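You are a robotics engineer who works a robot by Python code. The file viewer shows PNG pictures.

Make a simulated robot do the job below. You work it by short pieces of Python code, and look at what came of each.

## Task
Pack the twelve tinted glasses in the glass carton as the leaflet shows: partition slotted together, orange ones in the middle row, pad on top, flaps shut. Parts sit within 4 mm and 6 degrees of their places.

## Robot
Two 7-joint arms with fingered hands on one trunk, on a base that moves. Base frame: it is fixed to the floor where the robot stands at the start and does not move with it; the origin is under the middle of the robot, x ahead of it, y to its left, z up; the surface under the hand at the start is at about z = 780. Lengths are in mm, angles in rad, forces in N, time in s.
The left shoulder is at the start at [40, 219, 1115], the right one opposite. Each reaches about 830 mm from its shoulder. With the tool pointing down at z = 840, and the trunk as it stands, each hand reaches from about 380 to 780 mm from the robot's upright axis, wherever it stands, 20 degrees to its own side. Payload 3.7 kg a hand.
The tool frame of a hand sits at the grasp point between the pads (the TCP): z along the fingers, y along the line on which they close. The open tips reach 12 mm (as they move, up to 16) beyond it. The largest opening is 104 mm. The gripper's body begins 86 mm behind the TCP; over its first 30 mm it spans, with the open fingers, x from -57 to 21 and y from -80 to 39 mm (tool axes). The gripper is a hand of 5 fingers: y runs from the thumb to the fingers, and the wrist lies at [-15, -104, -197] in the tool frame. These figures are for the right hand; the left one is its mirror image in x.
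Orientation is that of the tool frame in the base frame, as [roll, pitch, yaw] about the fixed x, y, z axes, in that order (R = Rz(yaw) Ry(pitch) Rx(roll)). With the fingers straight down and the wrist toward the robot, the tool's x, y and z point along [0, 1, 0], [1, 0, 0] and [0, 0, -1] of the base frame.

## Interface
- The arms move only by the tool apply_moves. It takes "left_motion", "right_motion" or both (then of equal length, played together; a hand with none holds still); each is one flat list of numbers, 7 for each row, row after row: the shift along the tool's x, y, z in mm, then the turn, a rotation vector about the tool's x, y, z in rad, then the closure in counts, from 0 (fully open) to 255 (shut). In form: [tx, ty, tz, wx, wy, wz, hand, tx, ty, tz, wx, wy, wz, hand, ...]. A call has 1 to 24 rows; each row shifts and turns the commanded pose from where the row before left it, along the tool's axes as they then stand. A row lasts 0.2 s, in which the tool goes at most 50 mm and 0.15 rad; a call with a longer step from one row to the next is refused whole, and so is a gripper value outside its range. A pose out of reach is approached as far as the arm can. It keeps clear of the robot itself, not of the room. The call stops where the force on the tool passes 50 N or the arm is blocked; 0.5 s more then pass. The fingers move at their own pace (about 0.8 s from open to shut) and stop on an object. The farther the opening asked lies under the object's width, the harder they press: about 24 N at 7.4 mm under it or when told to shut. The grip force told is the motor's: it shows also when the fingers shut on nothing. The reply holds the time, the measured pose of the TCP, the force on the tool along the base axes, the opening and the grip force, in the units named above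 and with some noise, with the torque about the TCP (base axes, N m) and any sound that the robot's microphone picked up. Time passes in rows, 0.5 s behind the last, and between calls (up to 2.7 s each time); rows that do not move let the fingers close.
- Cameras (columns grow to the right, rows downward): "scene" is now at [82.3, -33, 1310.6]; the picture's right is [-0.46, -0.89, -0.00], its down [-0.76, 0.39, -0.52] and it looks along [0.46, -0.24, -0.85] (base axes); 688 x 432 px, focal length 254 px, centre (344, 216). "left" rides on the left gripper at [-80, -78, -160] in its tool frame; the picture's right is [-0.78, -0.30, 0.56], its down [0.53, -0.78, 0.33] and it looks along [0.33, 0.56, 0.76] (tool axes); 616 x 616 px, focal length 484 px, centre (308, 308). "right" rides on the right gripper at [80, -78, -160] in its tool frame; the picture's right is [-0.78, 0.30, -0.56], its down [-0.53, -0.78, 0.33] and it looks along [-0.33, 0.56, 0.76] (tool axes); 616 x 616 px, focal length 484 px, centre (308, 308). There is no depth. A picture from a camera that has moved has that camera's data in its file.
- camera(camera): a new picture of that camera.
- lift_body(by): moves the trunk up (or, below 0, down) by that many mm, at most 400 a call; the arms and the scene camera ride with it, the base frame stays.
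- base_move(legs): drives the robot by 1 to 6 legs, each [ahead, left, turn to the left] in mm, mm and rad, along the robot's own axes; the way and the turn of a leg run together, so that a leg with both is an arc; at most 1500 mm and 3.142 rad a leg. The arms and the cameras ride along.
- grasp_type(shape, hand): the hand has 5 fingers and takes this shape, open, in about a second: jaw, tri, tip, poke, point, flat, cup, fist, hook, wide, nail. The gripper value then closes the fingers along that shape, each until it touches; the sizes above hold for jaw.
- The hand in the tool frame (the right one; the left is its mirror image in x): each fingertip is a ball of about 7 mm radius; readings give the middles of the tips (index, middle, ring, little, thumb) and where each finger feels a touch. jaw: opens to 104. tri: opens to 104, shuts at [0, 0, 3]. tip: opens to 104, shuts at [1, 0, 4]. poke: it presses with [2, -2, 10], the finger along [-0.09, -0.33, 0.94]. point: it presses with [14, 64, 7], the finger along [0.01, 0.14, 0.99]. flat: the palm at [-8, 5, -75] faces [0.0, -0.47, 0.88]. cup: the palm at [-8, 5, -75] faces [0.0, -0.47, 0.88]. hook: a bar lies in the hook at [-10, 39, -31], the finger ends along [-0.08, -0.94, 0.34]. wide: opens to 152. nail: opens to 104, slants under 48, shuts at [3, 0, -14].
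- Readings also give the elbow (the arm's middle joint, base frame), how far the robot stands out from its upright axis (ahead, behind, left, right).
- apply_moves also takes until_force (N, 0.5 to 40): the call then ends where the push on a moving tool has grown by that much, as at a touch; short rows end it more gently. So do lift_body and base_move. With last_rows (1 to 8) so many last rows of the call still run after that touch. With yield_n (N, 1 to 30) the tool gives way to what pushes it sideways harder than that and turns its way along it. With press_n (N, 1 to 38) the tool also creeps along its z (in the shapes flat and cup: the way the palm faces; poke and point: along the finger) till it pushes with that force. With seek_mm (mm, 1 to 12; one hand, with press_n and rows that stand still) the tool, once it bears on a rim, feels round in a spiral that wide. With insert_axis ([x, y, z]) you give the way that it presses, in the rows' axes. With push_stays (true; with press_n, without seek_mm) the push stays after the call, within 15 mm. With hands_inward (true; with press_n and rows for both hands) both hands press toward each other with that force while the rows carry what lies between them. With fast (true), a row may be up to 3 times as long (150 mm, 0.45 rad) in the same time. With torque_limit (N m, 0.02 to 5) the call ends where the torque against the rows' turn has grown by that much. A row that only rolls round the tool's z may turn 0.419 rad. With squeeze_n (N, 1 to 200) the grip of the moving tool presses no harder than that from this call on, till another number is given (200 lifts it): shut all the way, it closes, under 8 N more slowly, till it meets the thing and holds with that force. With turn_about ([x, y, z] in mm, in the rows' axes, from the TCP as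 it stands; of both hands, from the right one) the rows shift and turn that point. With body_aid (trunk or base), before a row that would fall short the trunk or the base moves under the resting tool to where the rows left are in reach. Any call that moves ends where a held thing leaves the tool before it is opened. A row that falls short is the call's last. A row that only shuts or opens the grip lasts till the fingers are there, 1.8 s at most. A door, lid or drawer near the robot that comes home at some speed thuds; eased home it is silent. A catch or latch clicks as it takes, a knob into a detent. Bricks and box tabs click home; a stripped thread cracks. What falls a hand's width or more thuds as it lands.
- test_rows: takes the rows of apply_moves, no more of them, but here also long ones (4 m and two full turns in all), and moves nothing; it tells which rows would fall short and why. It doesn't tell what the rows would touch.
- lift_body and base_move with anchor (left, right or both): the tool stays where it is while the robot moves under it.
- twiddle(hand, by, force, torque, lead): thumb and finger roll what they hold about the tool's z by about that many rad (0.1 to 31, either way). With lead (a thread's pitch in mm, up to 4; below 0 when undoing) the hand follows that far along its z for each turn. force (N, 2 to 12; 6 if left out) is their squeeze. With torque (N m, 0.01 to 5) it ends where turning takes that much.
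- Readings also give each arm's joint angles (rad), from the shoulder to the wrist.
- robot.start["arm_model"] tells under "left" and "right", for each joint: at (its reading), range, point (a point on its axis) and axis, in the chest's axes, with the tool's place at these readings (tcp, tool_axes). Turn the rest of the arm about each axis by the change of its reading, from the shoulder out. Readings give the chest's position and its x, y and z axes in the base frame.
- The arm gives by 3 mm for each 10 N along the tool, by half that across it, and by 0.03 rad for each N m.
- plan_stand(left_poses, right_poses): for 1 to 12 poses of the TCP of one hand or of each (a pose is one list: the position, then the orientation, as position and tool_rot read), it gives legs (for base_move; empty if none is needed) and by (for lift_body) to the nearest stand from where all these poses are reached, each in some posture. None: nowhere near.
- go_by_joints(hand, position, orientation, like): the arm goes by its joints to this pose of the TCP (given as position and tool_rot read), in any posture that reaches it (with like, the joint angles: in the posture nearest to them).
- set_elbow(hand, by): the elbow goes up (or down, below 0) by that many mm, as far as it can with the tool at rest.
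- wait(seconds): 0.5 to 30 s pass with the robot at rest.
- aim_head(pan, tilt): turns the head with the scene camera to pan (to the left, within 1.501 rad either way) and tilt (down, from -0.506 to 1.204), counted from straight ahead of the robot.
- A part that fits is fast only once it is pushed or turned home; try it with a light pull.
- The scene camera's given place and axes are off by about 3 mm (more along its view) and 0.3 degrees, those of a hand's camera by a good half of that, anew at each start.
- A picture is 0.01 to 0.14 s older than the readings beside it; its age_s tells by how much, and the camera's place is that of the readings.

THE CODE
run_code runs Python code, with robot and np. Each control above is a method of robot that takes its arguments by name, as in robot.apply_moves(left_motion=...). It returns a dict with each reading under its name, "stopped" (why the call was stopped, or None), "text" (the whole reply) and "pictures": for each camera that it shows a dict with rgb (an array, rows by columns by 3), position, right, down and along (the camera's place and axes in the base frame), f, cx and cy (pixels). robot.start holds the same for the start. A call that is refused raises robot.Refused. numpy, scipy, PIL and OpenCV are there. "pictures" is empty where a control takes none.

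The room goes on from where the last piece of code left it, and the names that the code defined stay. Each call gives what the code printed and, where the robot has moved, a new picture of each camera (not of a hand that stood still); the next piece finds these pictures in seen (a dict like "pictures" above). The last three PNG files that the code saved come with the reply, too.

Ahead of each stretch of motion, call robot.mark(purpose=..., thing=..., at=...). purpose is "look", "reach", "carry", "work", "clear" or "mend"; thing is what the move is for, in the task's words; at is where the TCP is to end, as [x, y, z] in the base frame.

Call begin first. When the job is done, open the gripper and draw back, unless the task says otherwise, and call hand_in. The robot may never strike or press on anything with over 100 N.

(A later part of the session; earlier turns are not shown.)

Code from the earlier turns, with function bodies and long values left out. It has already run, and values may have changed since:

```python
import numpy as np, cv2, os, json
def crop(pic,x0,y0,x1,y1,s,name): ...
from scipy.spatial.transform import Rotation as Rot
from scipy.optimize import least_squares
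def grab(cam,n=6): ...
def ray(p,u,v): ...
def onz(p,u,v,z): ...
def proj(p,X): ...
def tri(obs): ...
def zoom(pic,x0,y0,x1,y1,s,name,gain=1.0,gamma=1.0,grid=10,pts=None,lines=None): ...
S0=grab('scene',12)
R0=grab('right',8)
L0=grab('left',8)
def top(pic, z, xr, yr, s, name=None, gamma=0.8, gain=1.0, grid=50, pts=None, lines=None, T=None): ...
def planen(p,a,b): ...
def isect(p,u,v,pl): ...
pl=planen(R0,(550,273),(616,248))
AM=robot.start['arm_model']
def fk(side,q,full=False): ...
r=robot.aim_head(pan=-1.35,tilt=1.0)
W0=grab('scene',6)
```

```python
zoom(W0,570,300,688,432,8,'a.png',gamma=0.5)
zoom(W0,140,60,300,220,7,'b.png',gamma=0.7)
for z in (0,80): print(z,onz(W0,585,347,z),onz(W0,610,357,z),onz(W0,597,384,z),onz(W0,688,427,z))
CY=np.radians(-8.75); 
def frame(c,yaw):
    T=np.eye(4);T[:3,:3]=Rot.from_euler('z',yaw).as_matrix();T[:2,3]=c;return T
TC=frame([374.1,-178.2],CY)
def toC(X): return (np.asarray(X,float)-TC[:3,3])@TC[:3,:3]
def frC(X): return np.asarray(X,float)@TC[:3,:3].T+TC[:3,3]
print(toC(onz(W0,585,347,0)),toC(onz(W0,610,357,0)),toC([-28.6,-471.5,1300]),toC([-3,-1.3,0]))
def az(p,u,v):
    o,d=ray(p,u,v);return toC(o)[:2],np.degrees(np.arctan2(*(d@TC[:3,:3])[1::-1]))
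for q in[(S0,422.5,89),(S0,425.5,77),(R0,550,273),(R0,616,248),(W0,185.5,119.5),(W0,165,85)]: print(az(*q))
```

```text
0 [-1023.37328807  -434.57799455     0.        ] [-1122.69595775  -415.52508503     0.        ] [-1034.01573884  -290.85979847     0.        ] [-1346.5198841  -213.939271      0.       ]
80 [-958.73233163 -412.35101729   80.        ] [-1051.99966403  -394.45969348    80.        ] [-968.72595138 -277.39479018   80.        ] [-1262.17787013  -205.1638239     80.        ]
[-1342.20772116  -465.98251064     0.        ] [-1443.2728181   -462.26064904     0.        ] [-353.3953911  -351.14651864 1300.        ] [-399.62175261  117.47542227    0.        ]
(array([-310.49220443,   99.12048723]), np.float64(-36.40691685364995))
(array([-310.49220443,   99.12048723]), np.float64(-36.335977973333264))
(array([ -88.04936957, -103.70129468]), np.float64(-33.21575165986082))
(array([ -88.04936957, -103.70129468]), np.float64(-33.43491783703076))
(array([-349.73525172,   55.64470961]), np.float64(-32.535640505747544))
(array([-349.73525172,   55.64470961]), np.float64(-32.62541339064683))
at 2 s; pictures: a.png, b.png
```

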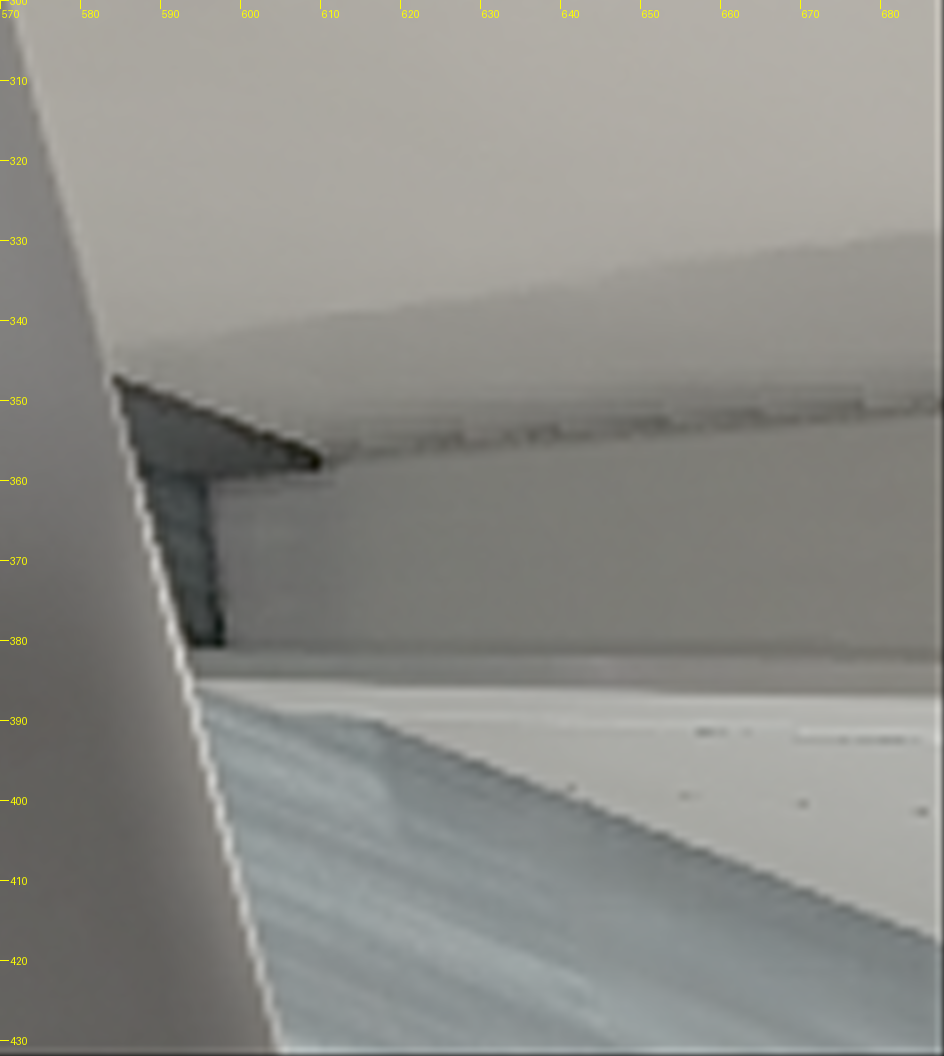

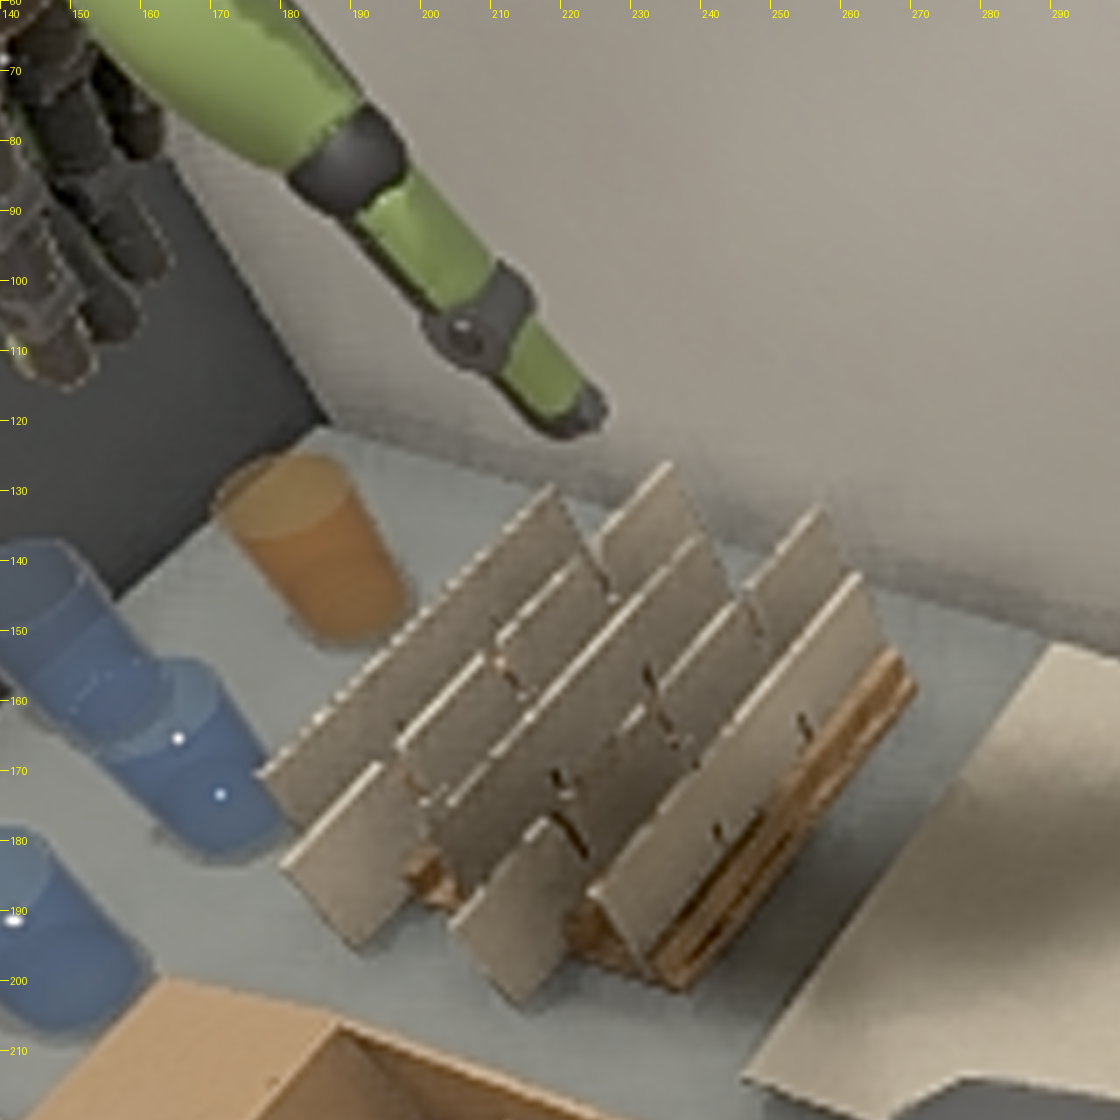

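```python
print([toC(onz(W0,*q,0)).round() for q in[(588,359.5),(595,360),(598,380),(615,390),(688,418)]])
# pouf and cabinet at left
for z in (0,200,400): print(z,[toC(onz(S0,*q,z)).round()[:2].tolist() for q in[(138,365),(170,312),(200,410),(250,365),(152,285),(148,365),(255,347)]])
# silhouettes for glasses: overlay of model
def glass_lines(c,z0=782,h=62,r0=22,r1=25.5):
    t=np.linspace(0,2*np.pi,49)
    return [np.stack([c[0]+r*np.cos(t),c[1]+r*np.sin(t),np.full_like(t,z)],1) for r,z in((r0,z0),(r1,z0+h))]
def circ_fit(p,pts,z,r=None):
    X=np.array([onz(p,u,v,z)[:2] for u,v in pts])
    f=lambda a:np.linalg.norm(X-a[:2],axis=1)-(a[2] if r is None else r)
    s=least_squares(f,[*X.mean(0),25]);return s.x.round(1),np.abs(s.fun).max().round(1)
rimO=[(258,167),(262,157.5),(271,154.5),(281,157),(290,165),(296,175),(297.5,183),(294,191.5),(283,194.7),(272,191),(263,182)]
botB=[(203,240),(205,250),(211,257),(222,260.3),(204.5,231)]
rimB=[(222,213),(225,202),(236,195.5),(248,198),(259,207),(266,222),(263,235),(251,240.5),(238,237),(227,226)]
for z in(840,845,850,855):
    print(z,'O',circ_fit(R0,rimO,z),'B',circ_fit(R0,rimB,z),'S',circ_fit(S0,[(243.2,187),(247,180.5),(256,176.8),(264,180),(266,185),(262,191.5),(252,195),(246,193)],z),
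      'L',circ_fit(L0,[(524,562),(529,540),(545,526),(563,522),(582,526),(530,586),(545,605)],z))
for z in(778,782,786):
    print(z,circ_fit(R0,botB,z),circ_fit(S0,[(254,203.5),(257,206.5),(261,207.8),(267,205.5),(270.5,201),(270.5,197)],z))
zoom(S0,325,75,435,150,11,'a.png',gamma=0.7)
zoom(W0,85,115,215,220,9,'b.png',gamma=0.7)
zoom(W0,100,190,270,375,7,'c.png',gamma=0.7)
```

```text
[array([-1349.,  -415.,     0.]), array([-1378.,  -424.,     0.]), array([-1381.,  -344.,     0.]), array([-1443.,  -330.,     0.]), array([-1704.,  -331.,     0.])]
0 [[-3.0, 966.0], [190.0, 836.0], [-257.0, 709.0], [-160.0, 492.0], [361.0, 928.0], [-17.0, 924.0], [-95.0, 461.0]]
200 [[-50.0, 834.0], [114.0, 723.0], [-265.0, 616.0], [-183.0, 432.0], [259.0, 801.0], [-62.0, 798.0], [-128.0, 405.0]]
400 [[-97.0, 701.0], [38.0, 611.0], [-273.0, 523.0], [-206.0, 372.0], [156.0, 675.0], [-107.0, 672.0], [-161.0, 350.0]]
840 O (array([ 694.4, -345.8,   26.7]), np.float64(0.8)) B (array([ 610.9, -335.9,   26.2]), np.float64(0.4)) S (array([506.1, -14.1,  26.4]), np.float64(0.7)) L (array([500.9, -12.3,  27. ]), np.float64(0.2))
845 O (array([ 689. , -344.8,   26.4]), np.float64(0.8)) B (array([ 606.7, -335.1,   25.9]), np.float64(0.4)) S (array([501.6, -14.3,  26.1]), np.float64(0.7)) L (array([501. , -13.1,  26.6]), np.float64(0.2))
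850 O (array([ 683.6, -343.8,   26.1]), np.float64(0.8)) B (array([ 602.4, -334.2,   25.5]), np.float64(0.4)) S (array([497.1, -14.5,  25.8]), np.float64(0.7)) L (array([501.1, -14. ,  26.2]), np.float64(0.2))
855 O (array([ 678.3, -342.8,   25.7]), np.float64(0.8)) B (array([ 598.1, -333.3,   25.2]), np.float64(0.4)) S (array([492.6, -14.7,  25.5]), np.float64(0.7)) L (array([501.2, -14.8,  25.9]), np.float64(0.2))
778 (array([ 609.9, -335.6,   21.4]), np.float64(1.2)) (array([507. , -15.4,  21.7]), np.float64(0.9))
782 (array([ 607. , -335. ,   21.2]), np.float64(1.1)) (array([503.8, -15.5,  21.6]), np.float64(0.9))
786 (array([ 604. , -334.4,   21. ]), np.float64(1.1)) (array([500.6, -15.6,  21.4]), np.float64(0.9))
at 2 s; pictures: a.png, b.png, c.png
```

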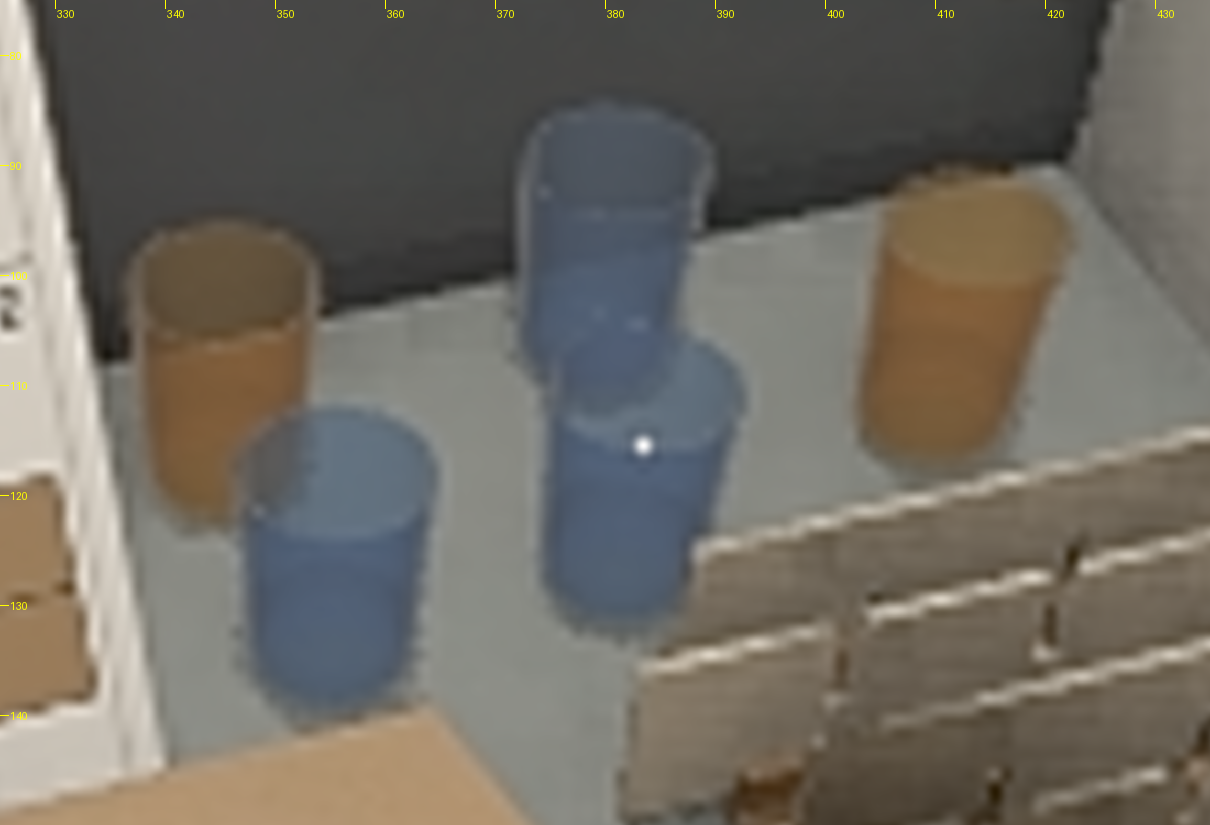

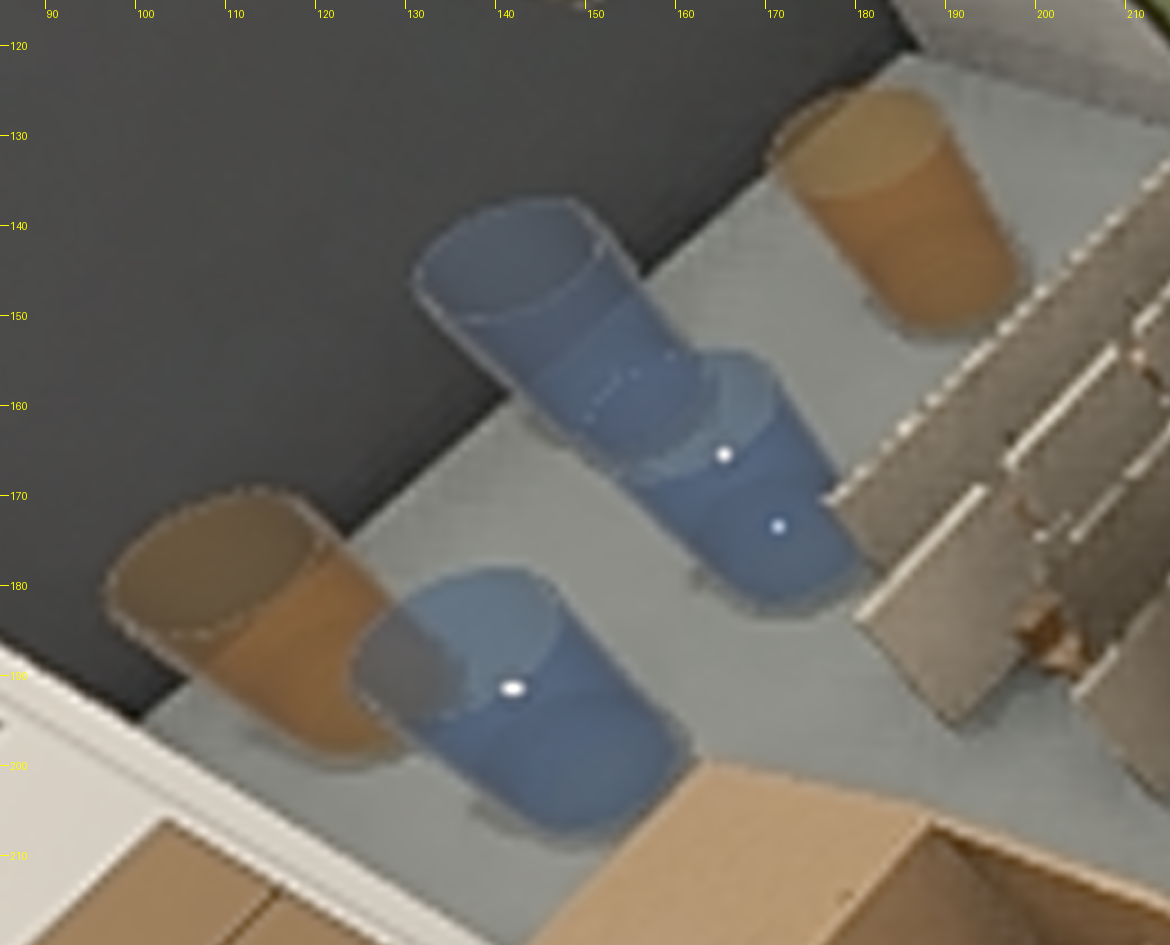

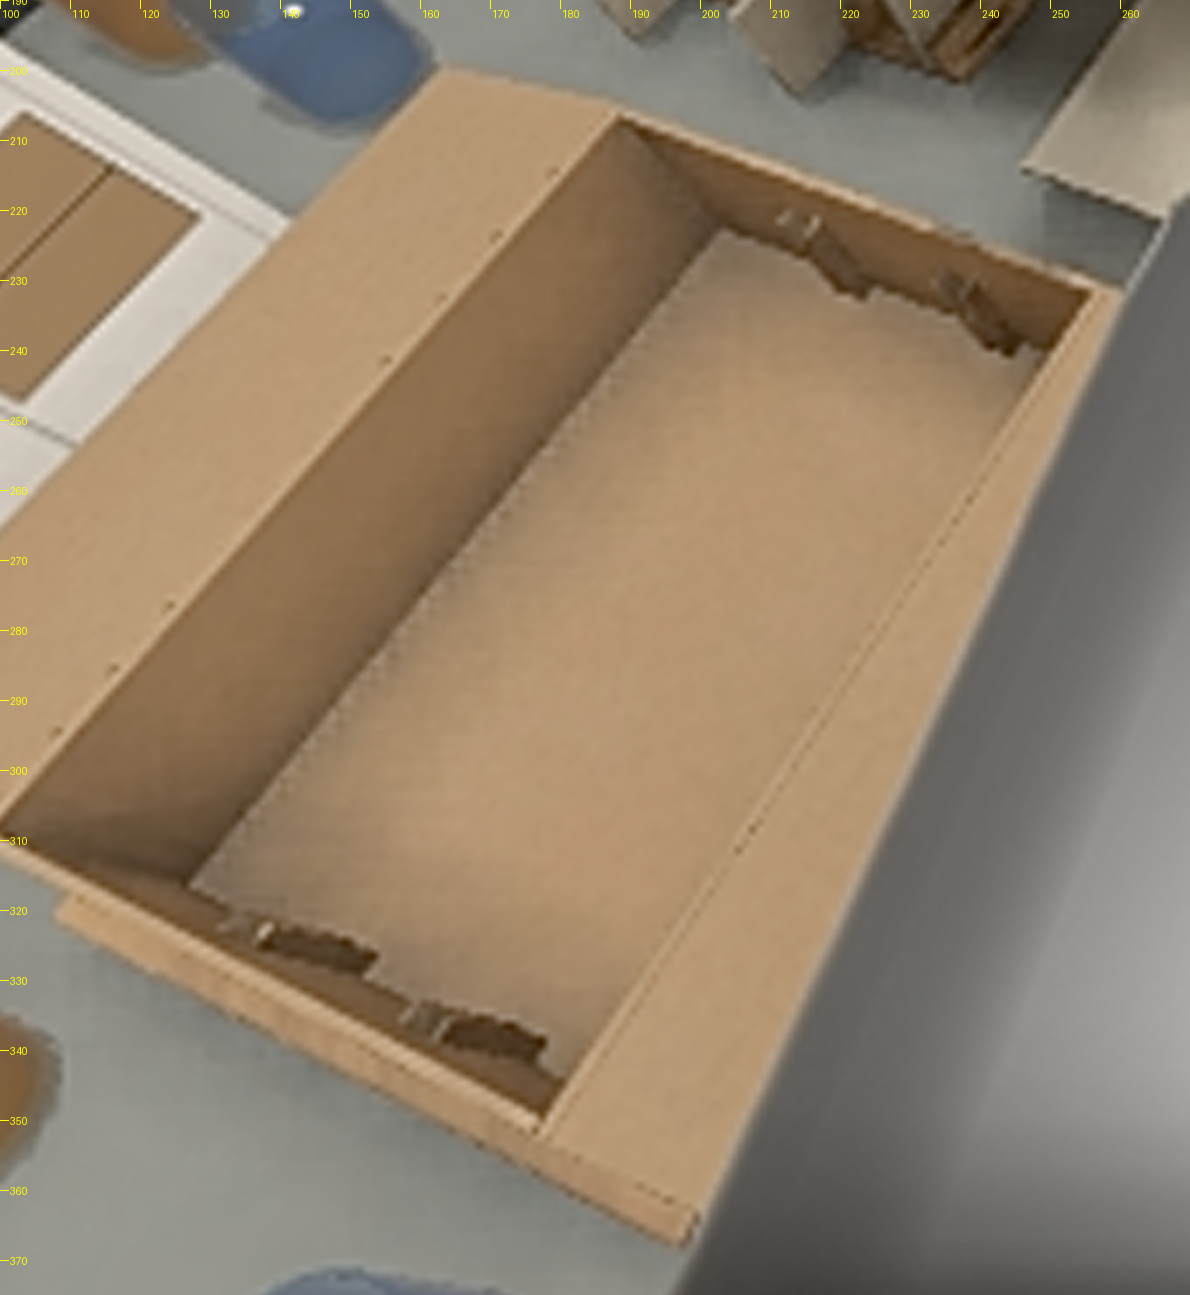

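```python
def Rtool(psi,pitch=0,roll=0):
    """tool-down orientation in base; psi = heading of tool y in carton frame (deg); pitch>0 tips fingers toward +tool y; roll about tool y"""
    R0_=np.array([[0,1,0],[1,0,0],[0,0,-1.]]).T
    return TC[:3,:3]@Rot.from_euler('z',psi,degrees=True).as_matrix()@R0_@Rot.from_euler('x',-pitch,degrees=True).as_matrix()@Rot.from_euler('y',roll,degrees=True).as_matrix()
def chest_of(rd): return np.array(rd['chest position']),np.array(rd['chest axes']).T
def chest_at(u,v,hd,dz=0):
    p=frC([u,v,1113.3+dz]);Rc=TC[:3,:3]@Rot.from_euler('z',hd,degrees=True).as_matrix();return p,Rc
def ik(side,P,A,q0,ch,w=0.0,it=80):
    lo,hi=np.array(AM[side]['range']).T;lo=lo+.03;hi=hi-.03
    Pt=ch[1].T@(P-ch[0]);At=ch[1].T@A;q=np.clip(np.array(q0,float),lo,hi)
    for k in range(it):
        p,a,pts,axs=fk(side,q,True)
        e=np.r_[(Pt-p)/300,Rot.from_matrix(At@a.T).as_rotvec()]
        if np.linalg.norm(e)<2e-4:break
        J=np.vstack([np.cross(axs,p-pts).T/300,axs.T])
        free=np.ones(7,bool)
        for _ in range(3):
            Jf=J*free;dq=Jf.T@np.linalg.solve(Jf@Jf.T+1e-3*np.eye(6),e)
            bad=((q<=lo+1e-6)&(dq<0))|((q>=hi-1e-6)&(dq>0))
            if not bad.any():break
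            free&=~bad
        q=np.clip(q+dq*min(1,0.4/np.abs(dq).max()),lo,hi)
    return q,np.linalg.norm(e)*300,toC(pts@ch[1].T+ch[0])
def family(side,P,A,ch,n=40,seed=0):
    rg=np.random.default_rng(seed);lo,hi=np.array(AM[side]['range']).T;out=[]
    for i in range(n):
        q,e,pts=ik(side,P,A,rg.uniform(lo,hi),ch,it=50)
        if e<1: out.append((q,pts))
    return out
np.set_printoptions(precision=2,suppress=True,linewidth=170)
ch=chest_of(r);print(toC(ch[0]))
import time;t=time.time()
for name,p,psi in[('rack near',[55,-280,835],0),('long2',[160,-280,835],0),('carton',[-29,0,830],0),('cross',[0,-58,830],90)]:
    F=family('right',frC(p),Rtool(psi),ch,25)
    print(name,len(F))
    for q,pts in sorted(F,key=lambda a:a[1][3][2])[::2]: print('  ',q,pts[3].round())
print(time.time()-t)
```

```text
[-394.03  117.93 1113.3 ]
rack near 18
   [ 0.11  0.43  0.66  2.05 -2.58  1.75  2.94] [-255. -226.  834.]
   [-0.25  0.88  0.51  2.05 -2.28  1.37 -2.92] [-316. -343.  921.]
   [-0.3   0.93  0.51  2.05  0.89 -1.32  0.27] [-320. -354.  935.]
   [ 2.38  1.88 -2.49  2.05  1.   -0.98  0.53] [-323. -400. 1041.]
   [-0.97  1.32  0.79  2.05  1.01 -0.9   0.59] [-319. -405. 1067.]
   [ 1.98  1.78 -2.2   2.05  1.02 -0.85  0.63] [-316. -407. 1083.]
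   [ 0.39  1.8  -0.85  2.05 -2.15  0.57 -2.23] [-285. -401. 1171.]
   [ 2.28  0.32  2.43  2.05 -1.02 -0.73 -2.49] [ -73. -167. 1296.]
   [-0.61  2.51 -0.57  2.05 -0.85 -0.39 -2.95] [-139. -261. 1310.]
long2 19
   [ 0.4   0.48  0.44  1.68 -2.69  1.61  2.93] [-176. -225.  866.]
   [ 0.25  0.93  0.08  1.68  0.82 -1.31  0.19] [-219. -333.  936.]
   [ 0.27  1.15 -0.16  1.68 -2.17  1.12 -2.79] [-226. -368.  993.]
   [ 0.71  1.39 -0.84  1.68  1.11 -0.87  0.52] [-220. -388. 1069.]
   [ 1.53 -0.14  1.79  1.68  2.3   1.29  1.58] [ -14.  -17. 1097.]
   [ 2.16  1.35 -2.54  1.68  1.23 -0.61  0.69] [-201. -383. 1145.]
   [-0.8   1.89  0.32  1.68 -1.87  0.5  -2.38] [-189. -373. 1173.]
   [ 2.13  0.26  2.5   1.68 -1.23 -0.61 -2.04] [ -46. -142. 1261.]
   [2.15 0.29 2.53 1.68 1.9  0.57 1.08] [ -50. -151. 1265.]
   [-0.76  2.41 -0.24  1.68 -0.87 -0.07 -2.9 ] [-118. -278. 1269.]
carton 0
cross 16
   [ 0.25  0.71 -0.05  2.03  1.4  -1.73 -0.83] [-212. -282.  885.]
   [ 0.36  1.03 -0.36  2.03 -1.55  1.37  2.34] [-206. -344.  961.]
   [ 0.39  1.07 -0.42  2.03  1.62 -1.33 -0.81] [-204. -350.  973.]
   [-1.06  1.96  0.65  2.03 -0.95  0.65  2.06] [-156. -357. 1164.]
   [-0.93  2.06  0.45  2.03  2.36 -0.56 -1.21] [-146. -343. 1193.]
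   [ 1.98 -0.35  2.37  2.03 -1.54 -1.47 -2.96] [ -57.   45. 1222.]
   [ 2.05 -0.27  2.46  2.03 -1.6  -1.36 -2.96] [ -56.   24. 1243.]
   [ 2.1  -0.21  2.53  2.03 -1.65 -1.28 -2.96] [ -56.    5. 1257.]
3.29156756401062
at 2 s; pictures: none, as the robot has not moved
```

```python
def rpy(A): return Rot.from_matrix(A).as_euler('xyz')
def pose(p,A): return [*map(float,p),*map(float,rpy(A))]
def cur(rd,side): return np.array(rd[side+'_position'],float),Rot.from_euler('xyz',rd[side+'_tool_rot']).as_matrix()
def rel(P0,A0,P1,A1,g): return [*map(float,A0.T@(P1-P0)),*map(float,Rot.from_matrix(A0.T@A1).as_rotvec()),float(g)]
RD=r
P0,A0=cur(RD,'right')
print(Rtool(0,20)[:,2])
t=robot.test_rows(right_motion=rel(P0,A0,frC([160,-280,900]),Rtool(0),0));print(t)
poses=[pose(frC(p),Rtool(s)) for p,s in[([55,-280,835],0),([200,-280,835],0),([-29,0,830],0),([0,58,830],90),([0,-58,830],90)]]
print(robot.plan_stand(right_poses=poses))
G={'B1':(606.7,-335.1),'O1':(689,-344.8)}
for n,(a,b) in {'B2':((384.2,110.3),(163,160.5)),'B3':((380.8,89.8),(141.8,143.7)),'O2':((413.7,95.6),(179.8,130.6)),'B1':((355.3,117.8),(135.5,186.5)),'O1':((345,100.6),(109.2,177.5))}.items():
    print(n,onz(S0,*a,845.5),onz(W0,*b,845.5),toC(onz(S0,*a,845.5)))
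poses=[pose(frC(p),Rtool(s)) for p,s in[([350,-240,842],-15),([300,-320,842],-20),([340,-115,842],0),([58,-87,850],45),([58,87,850],45),([0,-87,850],45)]]
print(robot.plan_stand(right_poses=poses))
```

```text
[ 0.34 -0.05 -0.94]
{'stopped': None, 'text': 'every row is in reach\nright fingertips at the last pose, as now bent (base frame): [[548.0, -480.0, 899.0], [546.0, -497.0, 899.0], [544.0, -514.0, 903.0], [539.0, -529.0, 922.0], [431.0, -469.0, 900.0]]', 'every row is in reach': '', 'right fingertips at the last pose, as now bent (base frame)': [[548.0, -480.0, 899.0], [546.0, -497.0, 899.0], [544.0, -514.0, 903.0], [539.0, -529.0, 922.0], [431.0, -469.0, 900.0]], 'pictures': {}}
{'stopped': None, 'text': 'legs: [[0.0, -75.0, 0.0]]\nby: 0.0', 'legs': [[0.0, -75.0, 0.0]], 'by': 0.0, 'pictures': {}}
B2 [ 597.48 -425.69  845.5 ] [ 587.55 -423.45  845.5 ] [ 258.43 -210.63  845.5 ]
B3 [ 686.42 -468.55  845.5 ] [ 679.63 -466.13  845.5 ] [ 352.85 -239.46  845.5 ]
O2 [ 616.1  -541.45  845.5 ] [ 610.41 -536.15  845.5 ] [ 294.44 -322.21  845.5 ]
B1 [ 606.36 -336.16  845.5 ] [ 600.35 -333.68  845.5 ] [ 253.58 -120.79  845.5 ]
O1 [ 688.9 -346.1  845.5] [ 680.55 -344.16  845.5 ] [ 336.68 -118.05  845.5 ]
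{'stopped': None, 'text': 'legs: [[75.0, -150.0, 0.0]]\nby: 100.0', 'legs': [[75.0, -150.0, 0.0]], 'by': 100.0, 'pictures': {}}
at 2 s; pictures: scene
```

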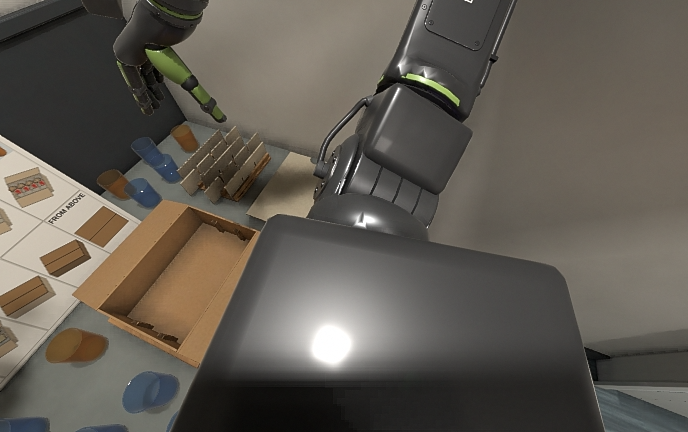

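```python
zoom(S0,100,270,360,432,5,'a.png',gamma=0.45)
top(S0,0,(-700,500),(-100,1100),0.9,'b.png',gamma=0.5,grid=100,T=TC)
top(S0,300,(-700,500),(-100,1100),0.9,'c.png',gamma=0.5,grid=100,T=TC)
```

```text
at 2 s; pictures: a.png, b.png, c.png
```

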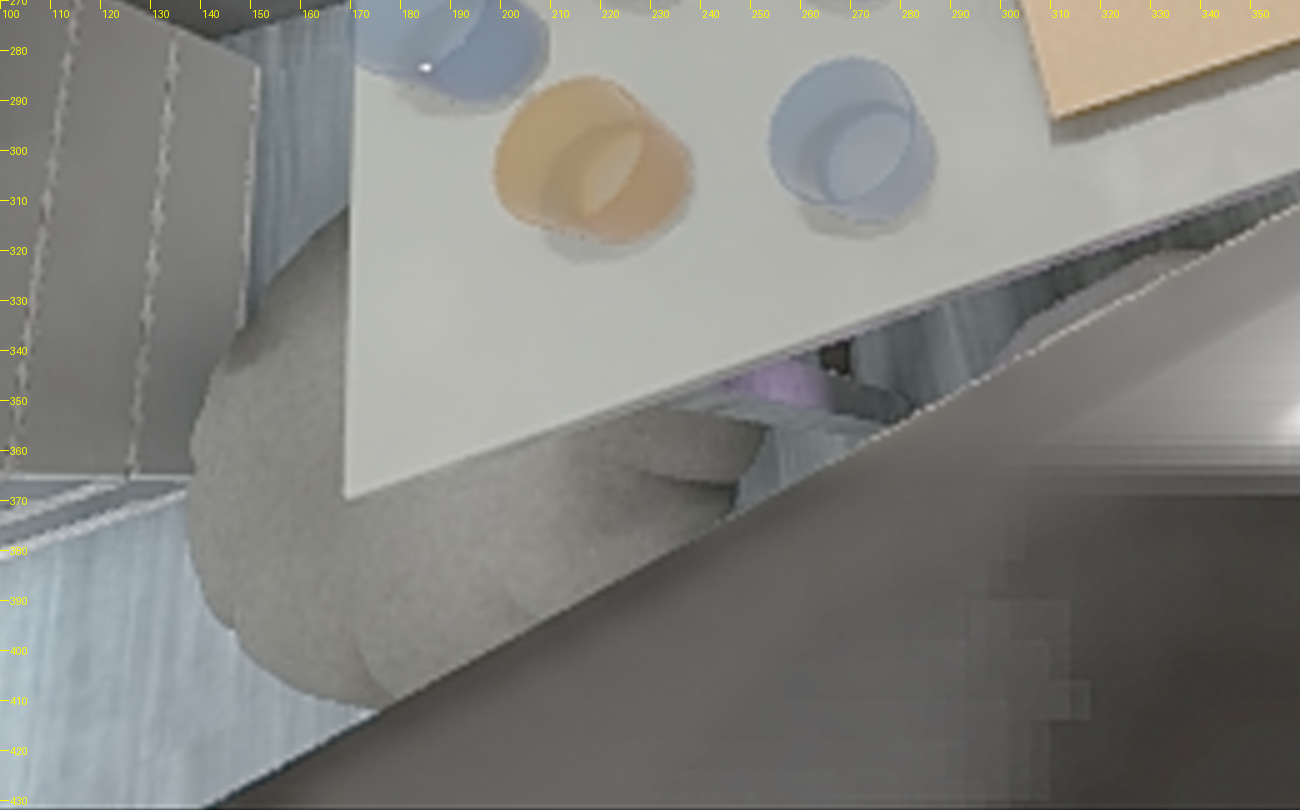

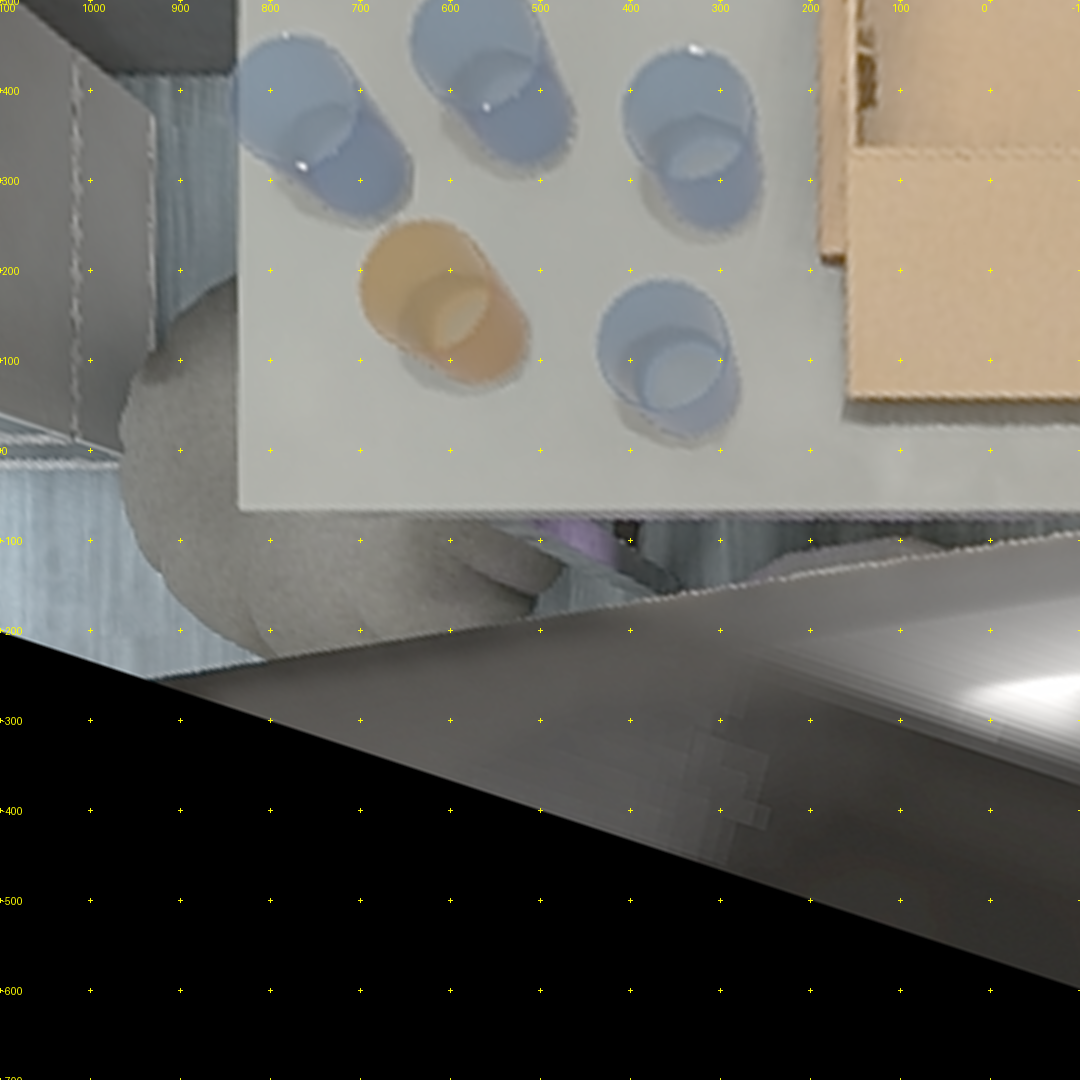

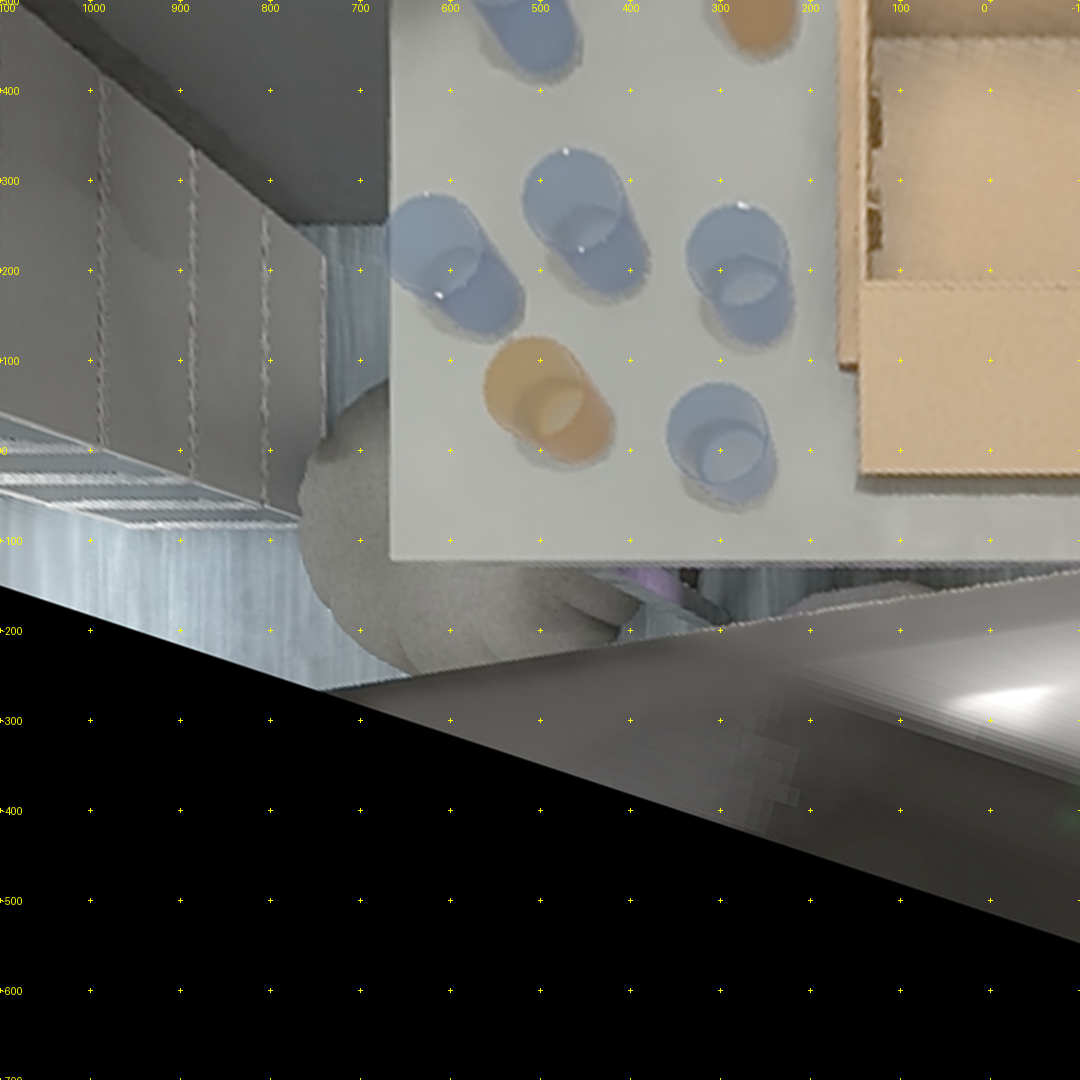

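```python
def sim(side,q,ch,wps,verbose=True,P=None,A=None):
    if P is None:
        p,a=fk(side,q);P=ch[1]@p+ch[0];A=ch[1]@a
    lo,hi=np.array(AM[side]['range']).T
    for name,P1,A1 in wps:
        rv=Rot.from_matrix(A.T@A1).as_rotvec();n=int(max(np.linalg.norm(P1-P)/20,np.linalg.norm(rv)/.08))+1
        vmin=1e9;emax=0;mg=9
        for k in range(1,n+1):
            q,e,pts=ik(side,P+(P1-P)*k/n,A@Rot.from_rotvec(rv*k/n).as_matrix(),q,ch,it=30)
            vmin=min(vmin,pts[3][1]);emax=max(emax,e);mg=min(mg,np.min(q-lo),np.min(hi-q))
        P,A=P1,A1
        if verbose: print('%-10s'%name,q,'elb',pts[3].round(),'vmin %.0f err %.1f marg %.2f'%(vmin,emax,mg))
    return q
def emu(side,ch,wps):
    """test_rows as if the chest stood at ch"""
    c0=chest_of(RD);P,A=cur(RD,side);rows=[]
    for name,P1,A1 in wps:
        P1=c0[1]@(ch[1].T@(P1-ch[0]))+c0[0];A1=c0[1]@ch[1].T@A1
        rows+=rel(P,A,P1,A1,0);P,A=P1,A1
    return robot.test_rows(**{side+'_motion':rows})['text'].split('fingertips')[0]
W=lambda n,p,s,pi=0,ro=0:(n,frC(p),Rtool(s,pi,ro))
q0=RD['right_joint angles']
strips=[W('long far',[160,-252,835],0),W('up',[160,-252,920],0),W('in',[29,29,920],0),W('dn',[-29,29,820],0),W('up',[0,0,920],0),W('s near',[55,-280,835],0),W('up',[55,-280,920],0),W('in',[0,58,920],90),W('dn',[0,58,820],90),W('s far',[195,-280,835],0),W('dn',[0,-58,820],90)]
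for st in[(-480,175,8,0),(-480,175,8,80),(-445,140,28,119),(-520,150,20,60)]:
    print(st);ch=chest_at(*st);sim('right',q0,ch,strips);print(emu('right',ch,strips[:4]),emu('right',ch,strips[5:]))
```

```text
(-480, 175, 8, 0)
long far   [-1.12  2.2   0.4   1.19  2.14 -0.35  0.09] elb [-197. -259. 1182.] vmin -306 err 0.1 marg 0.03
up         [-0.89  2.19  0.36  1.23  2.12 -0.53  0.09] elb [-219. -265. 1220.] vmin -265 err 0.0 marg 0.08
in         [-0.73  2.54  0.48  2.1   1.12 -0.75  1.73] elb [-198. -179. 1301.] vmin -261 err 0.0 marg 0.03
dn         [-1.04  2.49  0.51  2.25  0.63 -0.94  2.12] elb [-157. -186. 1231.] vmin -186 err 0.0 marg 0.04
up         [-0.63  2.45  0.39  2.22  1.05 -0.75  1.75] elb [-224. -207. 1304.] vmin -207 err 0.0 marg 0.09
s near     [-0.73  2.33 -0.33  1.6   1.21  0.14  1.21] elb [-224. -245. 1263.] vmin -279 err 0.1 marg 0.17
up         [-0.56  2.54 -0.52  1.64  0.87  0.29  1.69] elb [-237. -201. 1322.] vmin -229 err 0.0 marg 0.03
in         [-0.8   2.54  0.38  1.73 -0.06  0.68  1.6 ] elb [-186. -179. 1285.] vmin -204 err 0.0 marg 0.03
dn         [-1.08  2.52  0.44  1.68 -0.07  0.53  1.47] elb [-149. -178. 1222.] vmin -179 err 0.0 marg 0.03
s far      [-1.12  2.39  0.08  1.02 -0.01  0.31  2.51] elb [-155. -199. 1204.] vmin -230 err 22.5 marg 0.03
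dn         [-0.98  2.36  0.21  1.59  0.01  0.73  1.21] elb [-182. -225. 1225.] vmin -241 err 12.7 marg 0.03
every row is in reach
right  every row is in reach
right 
(-480, 175, 8, 80)
long far   [-1.12  2.34  0.08  1.31  2.83 -0.04 -0.38] elb [-173. -230. 1273.] vmin -311 err 40.4 marg 0.03
up         [-1.04  2.35  0.1   1.19  2.83 -0.25 -0.38] elb [-178. -227. 1291.] vmin -230 err 28.4 marg 0.03
in         [-0.85  2.54  0.04  2.05  2.83  0.4  -0.19] elb [-179. -184. 1352.] vmin -219 err 98.1 marg 0.03
dn         [-1.12  2.54  0.06  2.14  2.83  0.72 -0.25] elb [-145. -179. 1290.] vmin -183 err 95.9 marg 0.03
up         [-0.78  2.54 -0.07  2.17  2.83  0.47 -0.21] elb [-191. -187. 1365.] vmin -187 err 83.7 marg 0.03
s near     [-1.    2.12 -0.01  1.5   2.53  0.04 -0.29] elb [-226. -283. 1266.] vmin -283 err 72.5 marg 0.03
up         [-0.65  2.2  -0.24  1.61  2.56 -0.07 -0.27] elb [-251. -274. 1329.] vmin -281 err 0.0 marg 0.23
in         [-1.12  2.39  0.63  1.7   2.69 -0.6  -1.35] elb [-162. -210. 1284.] vmin -295 err 0.0 marg 0.03
dn         [-1.12  2.5   0.43  1.8   2.83 -0.32 -1.5 ] elb [-147. -183. 1291.] vmin -197 err 57.8 marg 0.03
s far      [-1.12  2.33  0.1   1.23  2.83 -0.09 -0.4 ] elb [-175. -233. 1272.] vmin -250 err 68.0 marg 0.03
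dn         [-1.12  2.23  0.37  1.67  2.83 -0.56 -1.77] elb [-192. -253. 1264.] vmin -275 err 63.2 marg 0.03
every row is in reach
right  every row is in reach
right 
(-445, 140, 28, 119)
long far   [ 0.41  1.62 -1.19  1.48  0.92 -0.25  1.03] elb [-153. -311. 1234.] vmin -318 err 0.1 marg 0.22
up         [ 0.41  1.81 -1.08  1.63  1.26 -0.34  0.76] elb [-175. -316. 1292.] vmin -316 err 0.0 marg 0.75
in         [ 0.64  1.33 -1.07  2.38  0.48 -1.42  1.61] elb [-111. -273. 1166.] vmin -320 err 0.0 marg 0.13
dn         [ 0.4   1.2  -1.25  2.31  0.08 -1.39  1.82] elb [-122. -262. 1115.] vmin -272 err 0.0 marg 0.13
up         [ 0.56  1.48 -1.1   2.48  0.43 -1.35  1.69] elb [-132. -296. 1198.] vmin -296 err 0.2 marg 0.03
s near     [ 0.65  1.83 -1.69  1.76 -0.27 -0.22  2.22] elb [-199. -328. 1283.] vmin -328 err 0.1 marg 0.05
up         [ 0.4   2.07 -1.39  1.91 -0.07 -0.14  2.13] elb [-216. -311. 1358.] vmin -327 err 0.0 marg 0.50
in         [-0.74  2.07  0.04  2.08 -0.52  0.25  1.81] elb [ -74. -223. 1334.] vmin -313 err 0.0 marg 0.39
dn         [-1.12  2.32  0.02  1.94  1.2   0.3   0.12] elb [ -20. -141. 1310.] vmin -222 err 27.8 marg 0.03
s far      [-1.09  1.97 -0.21  1.25  1.52  0.18  0.93] elb [ -69. -239. 1272.] vmin -253 err 22.9 marg 0.03
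dn         [-1.06  2.19 -0.26  1.8   0.88  0.54  0.25] elb [ -40. -188. 1305.] vmin -248 err 0.0 marg 0.09
every row is in reach
right  every row is in reach
right 
(-520, 150, 20, 60)
long far   [-1.12  2.14  0.07  1.17  2.83 -0.14 -0.41] elb [-164. -235. 1232.] vmin -325 err 4.9 marg 0.03
up         [-0.82  2.21 -0.15  1.24  2.83 -0.26 -0.35] elb [-180. -229. 1288.] vmin -234 err 0.0 marg 0.03
in         [-0.7   2.54 -0.17  2.04  2.83  0.33 -0.04] elb [-176. -151. 1360.] vmin -220 err 87.2 marg 0.03
dn         [-1.04  2.54 -0.11  2.14  2.83  0.73 -0.06] elb [-128. -133. 1290.] vmin -148 err 85.5 marg 0.03
up         [-0.63  2.54 -0.28  2.17  2.83  0.42 -0.07] elb [-189. -158. 1372.] vmin -158 err 76.8 marg 0.03
s near     [-0.64  2.01 -0.41  1.56  2.46  0.05 -0.19] elb [-225. -282. 1267.] vmin -282 err 63.8 marg 0.03
up         [-0.3   2.14 -0.61  1.65  2.48 -0.09 -0.17] elb [-256. -275. 1325.] vmin -281 err 0.0 marg 0.38
in         [-1.03  2.14  0.62  1.72  2.49 -0.67 -1.16] elb [-167. -232. 1254.] vmin -304 err 0.0 marg 0.12
dn         [-1.12  2.28  0.41  1.72  2.83 -0.4  -1.52] elb [-142. -195. 1250.] vmin -229 err 25.8 marg 0.03
s far      [-1.12  2.13  0.09  1.09  2.83 -0.2  -0.43] elb [-166. -238. 1230.] vmin -258 err 34.2 marg 0.03
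dn         [-1.12  2.03  0.36  1.55  2.83 -0.66 -1.77] elb [-180. -256. 1222.] vmin -279 err 28.9 marg 0.03
every row is in reach
right  every row is in reach
right
at 2 s; pictures: scene
```

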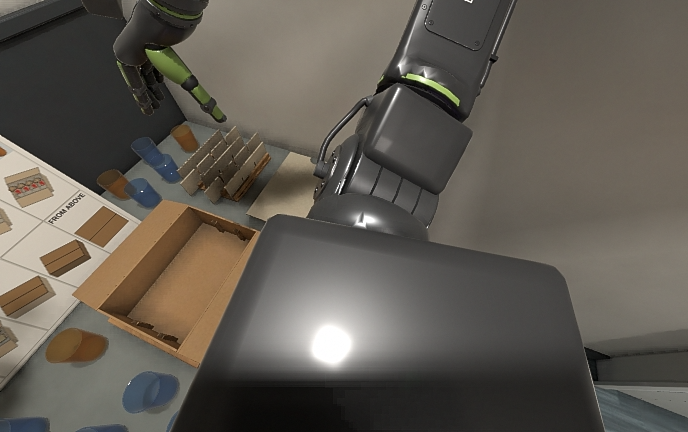

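```python
def stance(rd):
    p,Rc=chest_of(rd);x=Rc[:,0]@TC[:3,:3];return np.r_[toC(p)[:2],np.degrees(np.arctan2(x[1],x[0])),p[2]-1113.3]
def leg_to(u,v,hd):
    s=stance(RD);th=np.radians(hd-s[2]);h=np.radians(s[2])
    d=np.array([[np.cos(h),np.sin(h)],[-np.sin(h),np.cos(h)]])@(np.array([u,v])-s[:2])
    if abs(th)>1e-6:
        V=np.array([[np.sin(th),-(1-np.cos(th))],[1-np.cos(th),np.sin(th)]])/th;d=np.linalg.solve(V,d)
    return [float(d[0]),float(d[1]),float(th)]
def show(rd,side=None):
    global RD
    RD=rd
    print('t',rd.get('clock'),'stopped:',rd['stopped'],'stance',stance(rd),'out',rd['stands out'])
    for s in ([side] if side else ['left','right']):
        P,A=cur(rd,s);Ac=TC[:3,:3].T@A
        print(' ',s,'C',toC(P).round(1),'psi %.1f'%np.degrees(np.arctan2(Ac[1,1],Ac[0,1])),'z',Ac[:,2].round(3),'F',(np.array(rd[s+'_ft_force'])@TC[:3,:3]).round(1),'T',(np.array(rd[s+'_torque'])@TC[:3,:3]).round(2),'gap',rd[s+'_finger_gap'],'ff',rd[s+'_finger_force'],rd[s+'_shape'])
        print('    q',rd[s+'_joint angles'],'elb',toC(rd[s+'_elbow']).round())
        print('    tips',rd[s+'_fingertips'])
    known=('clock','left_position','left_tool_rot','left_ft_force','left_torque','left_finger_gap','left_finger_force','left_shape','left_fingertips','left_joint','left_elbow','right_position','right_tool_rot','right_ft_force','right_torque','right_finger_gap','right_finger_force','right_shape','right_fingertips','right_joint','right_elbow','trunk travel','robot x','stands out','chest ','head pan')
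    for l in rd['text'].split('\n'):
        if not l.startswith(known): print('  >>',l)
print(stance(RD));L=leg_to(-512,185,18);print(L)
robot.mark(purpose='reach',thing='long partition strip',at=[*map(float,frC([160,-252,835]))])
show(robot.base_move(legs=[L]))
show(robot.aim_head(pan=-0.72,tilt=0.85),'right')
S1=grab('scene',8);R1=grab('right',6)
```

```text
[-394.03  117.93    8.75    0.  ]
[-99.36757369282329, 92.63964383707133, 0.16144295580947549]
t 3.5 stopped: None stance [-510.99  185.63   17.99    0.4 ] out [662.0, 373.0, 345.0, 550.0]
  left C [  41.6  375.6 1045.7] psi 17.9 z [-0.  0. -1.] F [-0.5 -0.8 -0.3] T [-0.    0.03 -0.01] gap 103.7 ff 0.0 jaw
    q [1.759, 0.248, -1.422, 1.367, -2.009, 1.511, -2.042] elb [-269.  557. 1177.]
    tips [[-6.8, 58.2, 3.1], [11.0, 57.8, 3.9], [28.1, 60.0, 0.7], [43.1, 57.1, -19.6], [-0.3, -58.9, 1.8]]
  right C [ -74.4  -38.2 1075.6] psi 18.0 z [-0.  0. -1.] F [-0.5  1.3 -0.3] T [-0.01 -0.02  0.03] gap 103.6 ff 0.1 jaw
    q [0.459, 2.239, -0.183, 2.269, 1.915, -0.878, 0.572] elb [-395. -271. 1297.]
    tips [[5.7, 58.3, 2.5], [-10.8, 59.2, 4.4], [-28.2, 59.5, 0.4], [-43.2, 57.6, -19.4], [0.1, -59.5, 1.0]]
t 4.9 stopped: None stance [-510.53  185.29   17.99    0.4 ] out [662.0, 373.0, 345.0, 550.0]
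  right C [ -74.   -38.2 1075.4] psi 18.0 z [-0.  0. -1.] F [-0.2 -0.1 -0.4] T [-0.03  0.01 -0.03] gap 103.6 ff 0.1 jaw
    q [0.461, 2.239, -0.183, 2.269, 1.915, -0.878, 0.574] elb [-394. -273. 1298.]
    tips [[5.7, 58.3, 2.5], [-10.8, 59.2, 4.4], [-28.2, 59.5, 0.4], [-43.2, 57.6, -19.4], [0.1, -59.5, 1.0]]
at 5 s; pictures: scene, right, left
```

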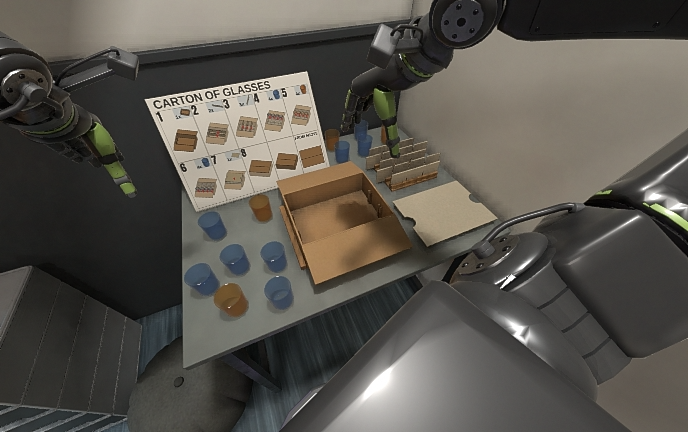

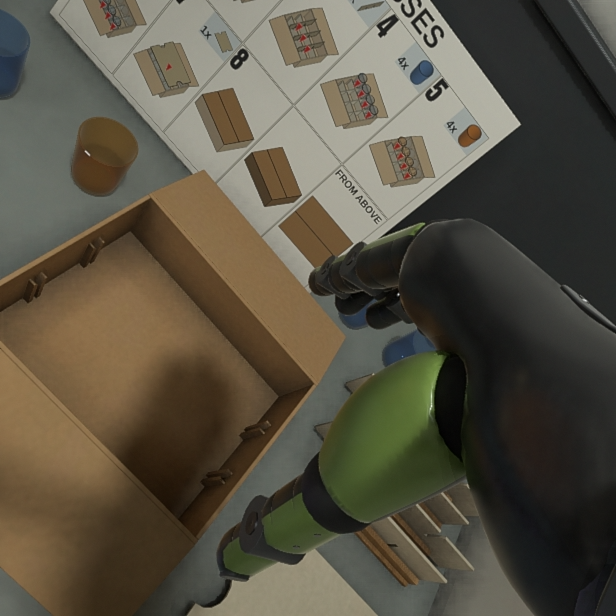

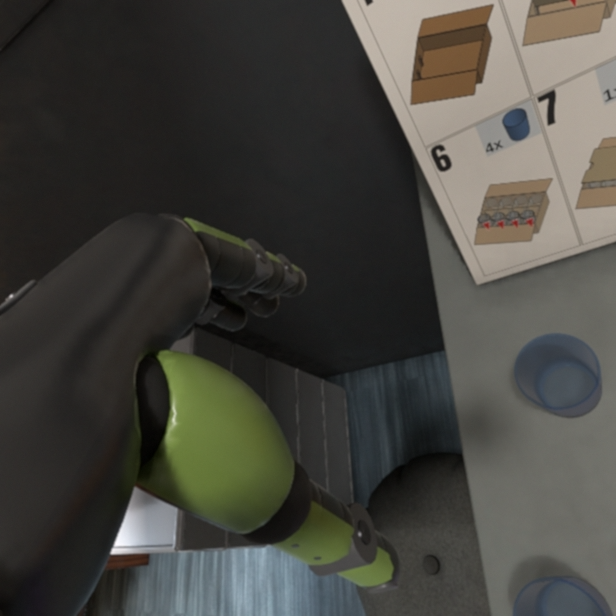

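```python
L1=grab('left',4)
zoom(R1,0,170,220,370,6,'a.png',gamma=0.6)
zoom(R1,160,320,360,560,5.5,'b.png',gamma=0.6)
zoom(S1,265,125,510,295,5.5,'c.png',gamma=0.7)
```

```text
at 5 s; pictures: a.png, b.png, c.png
```

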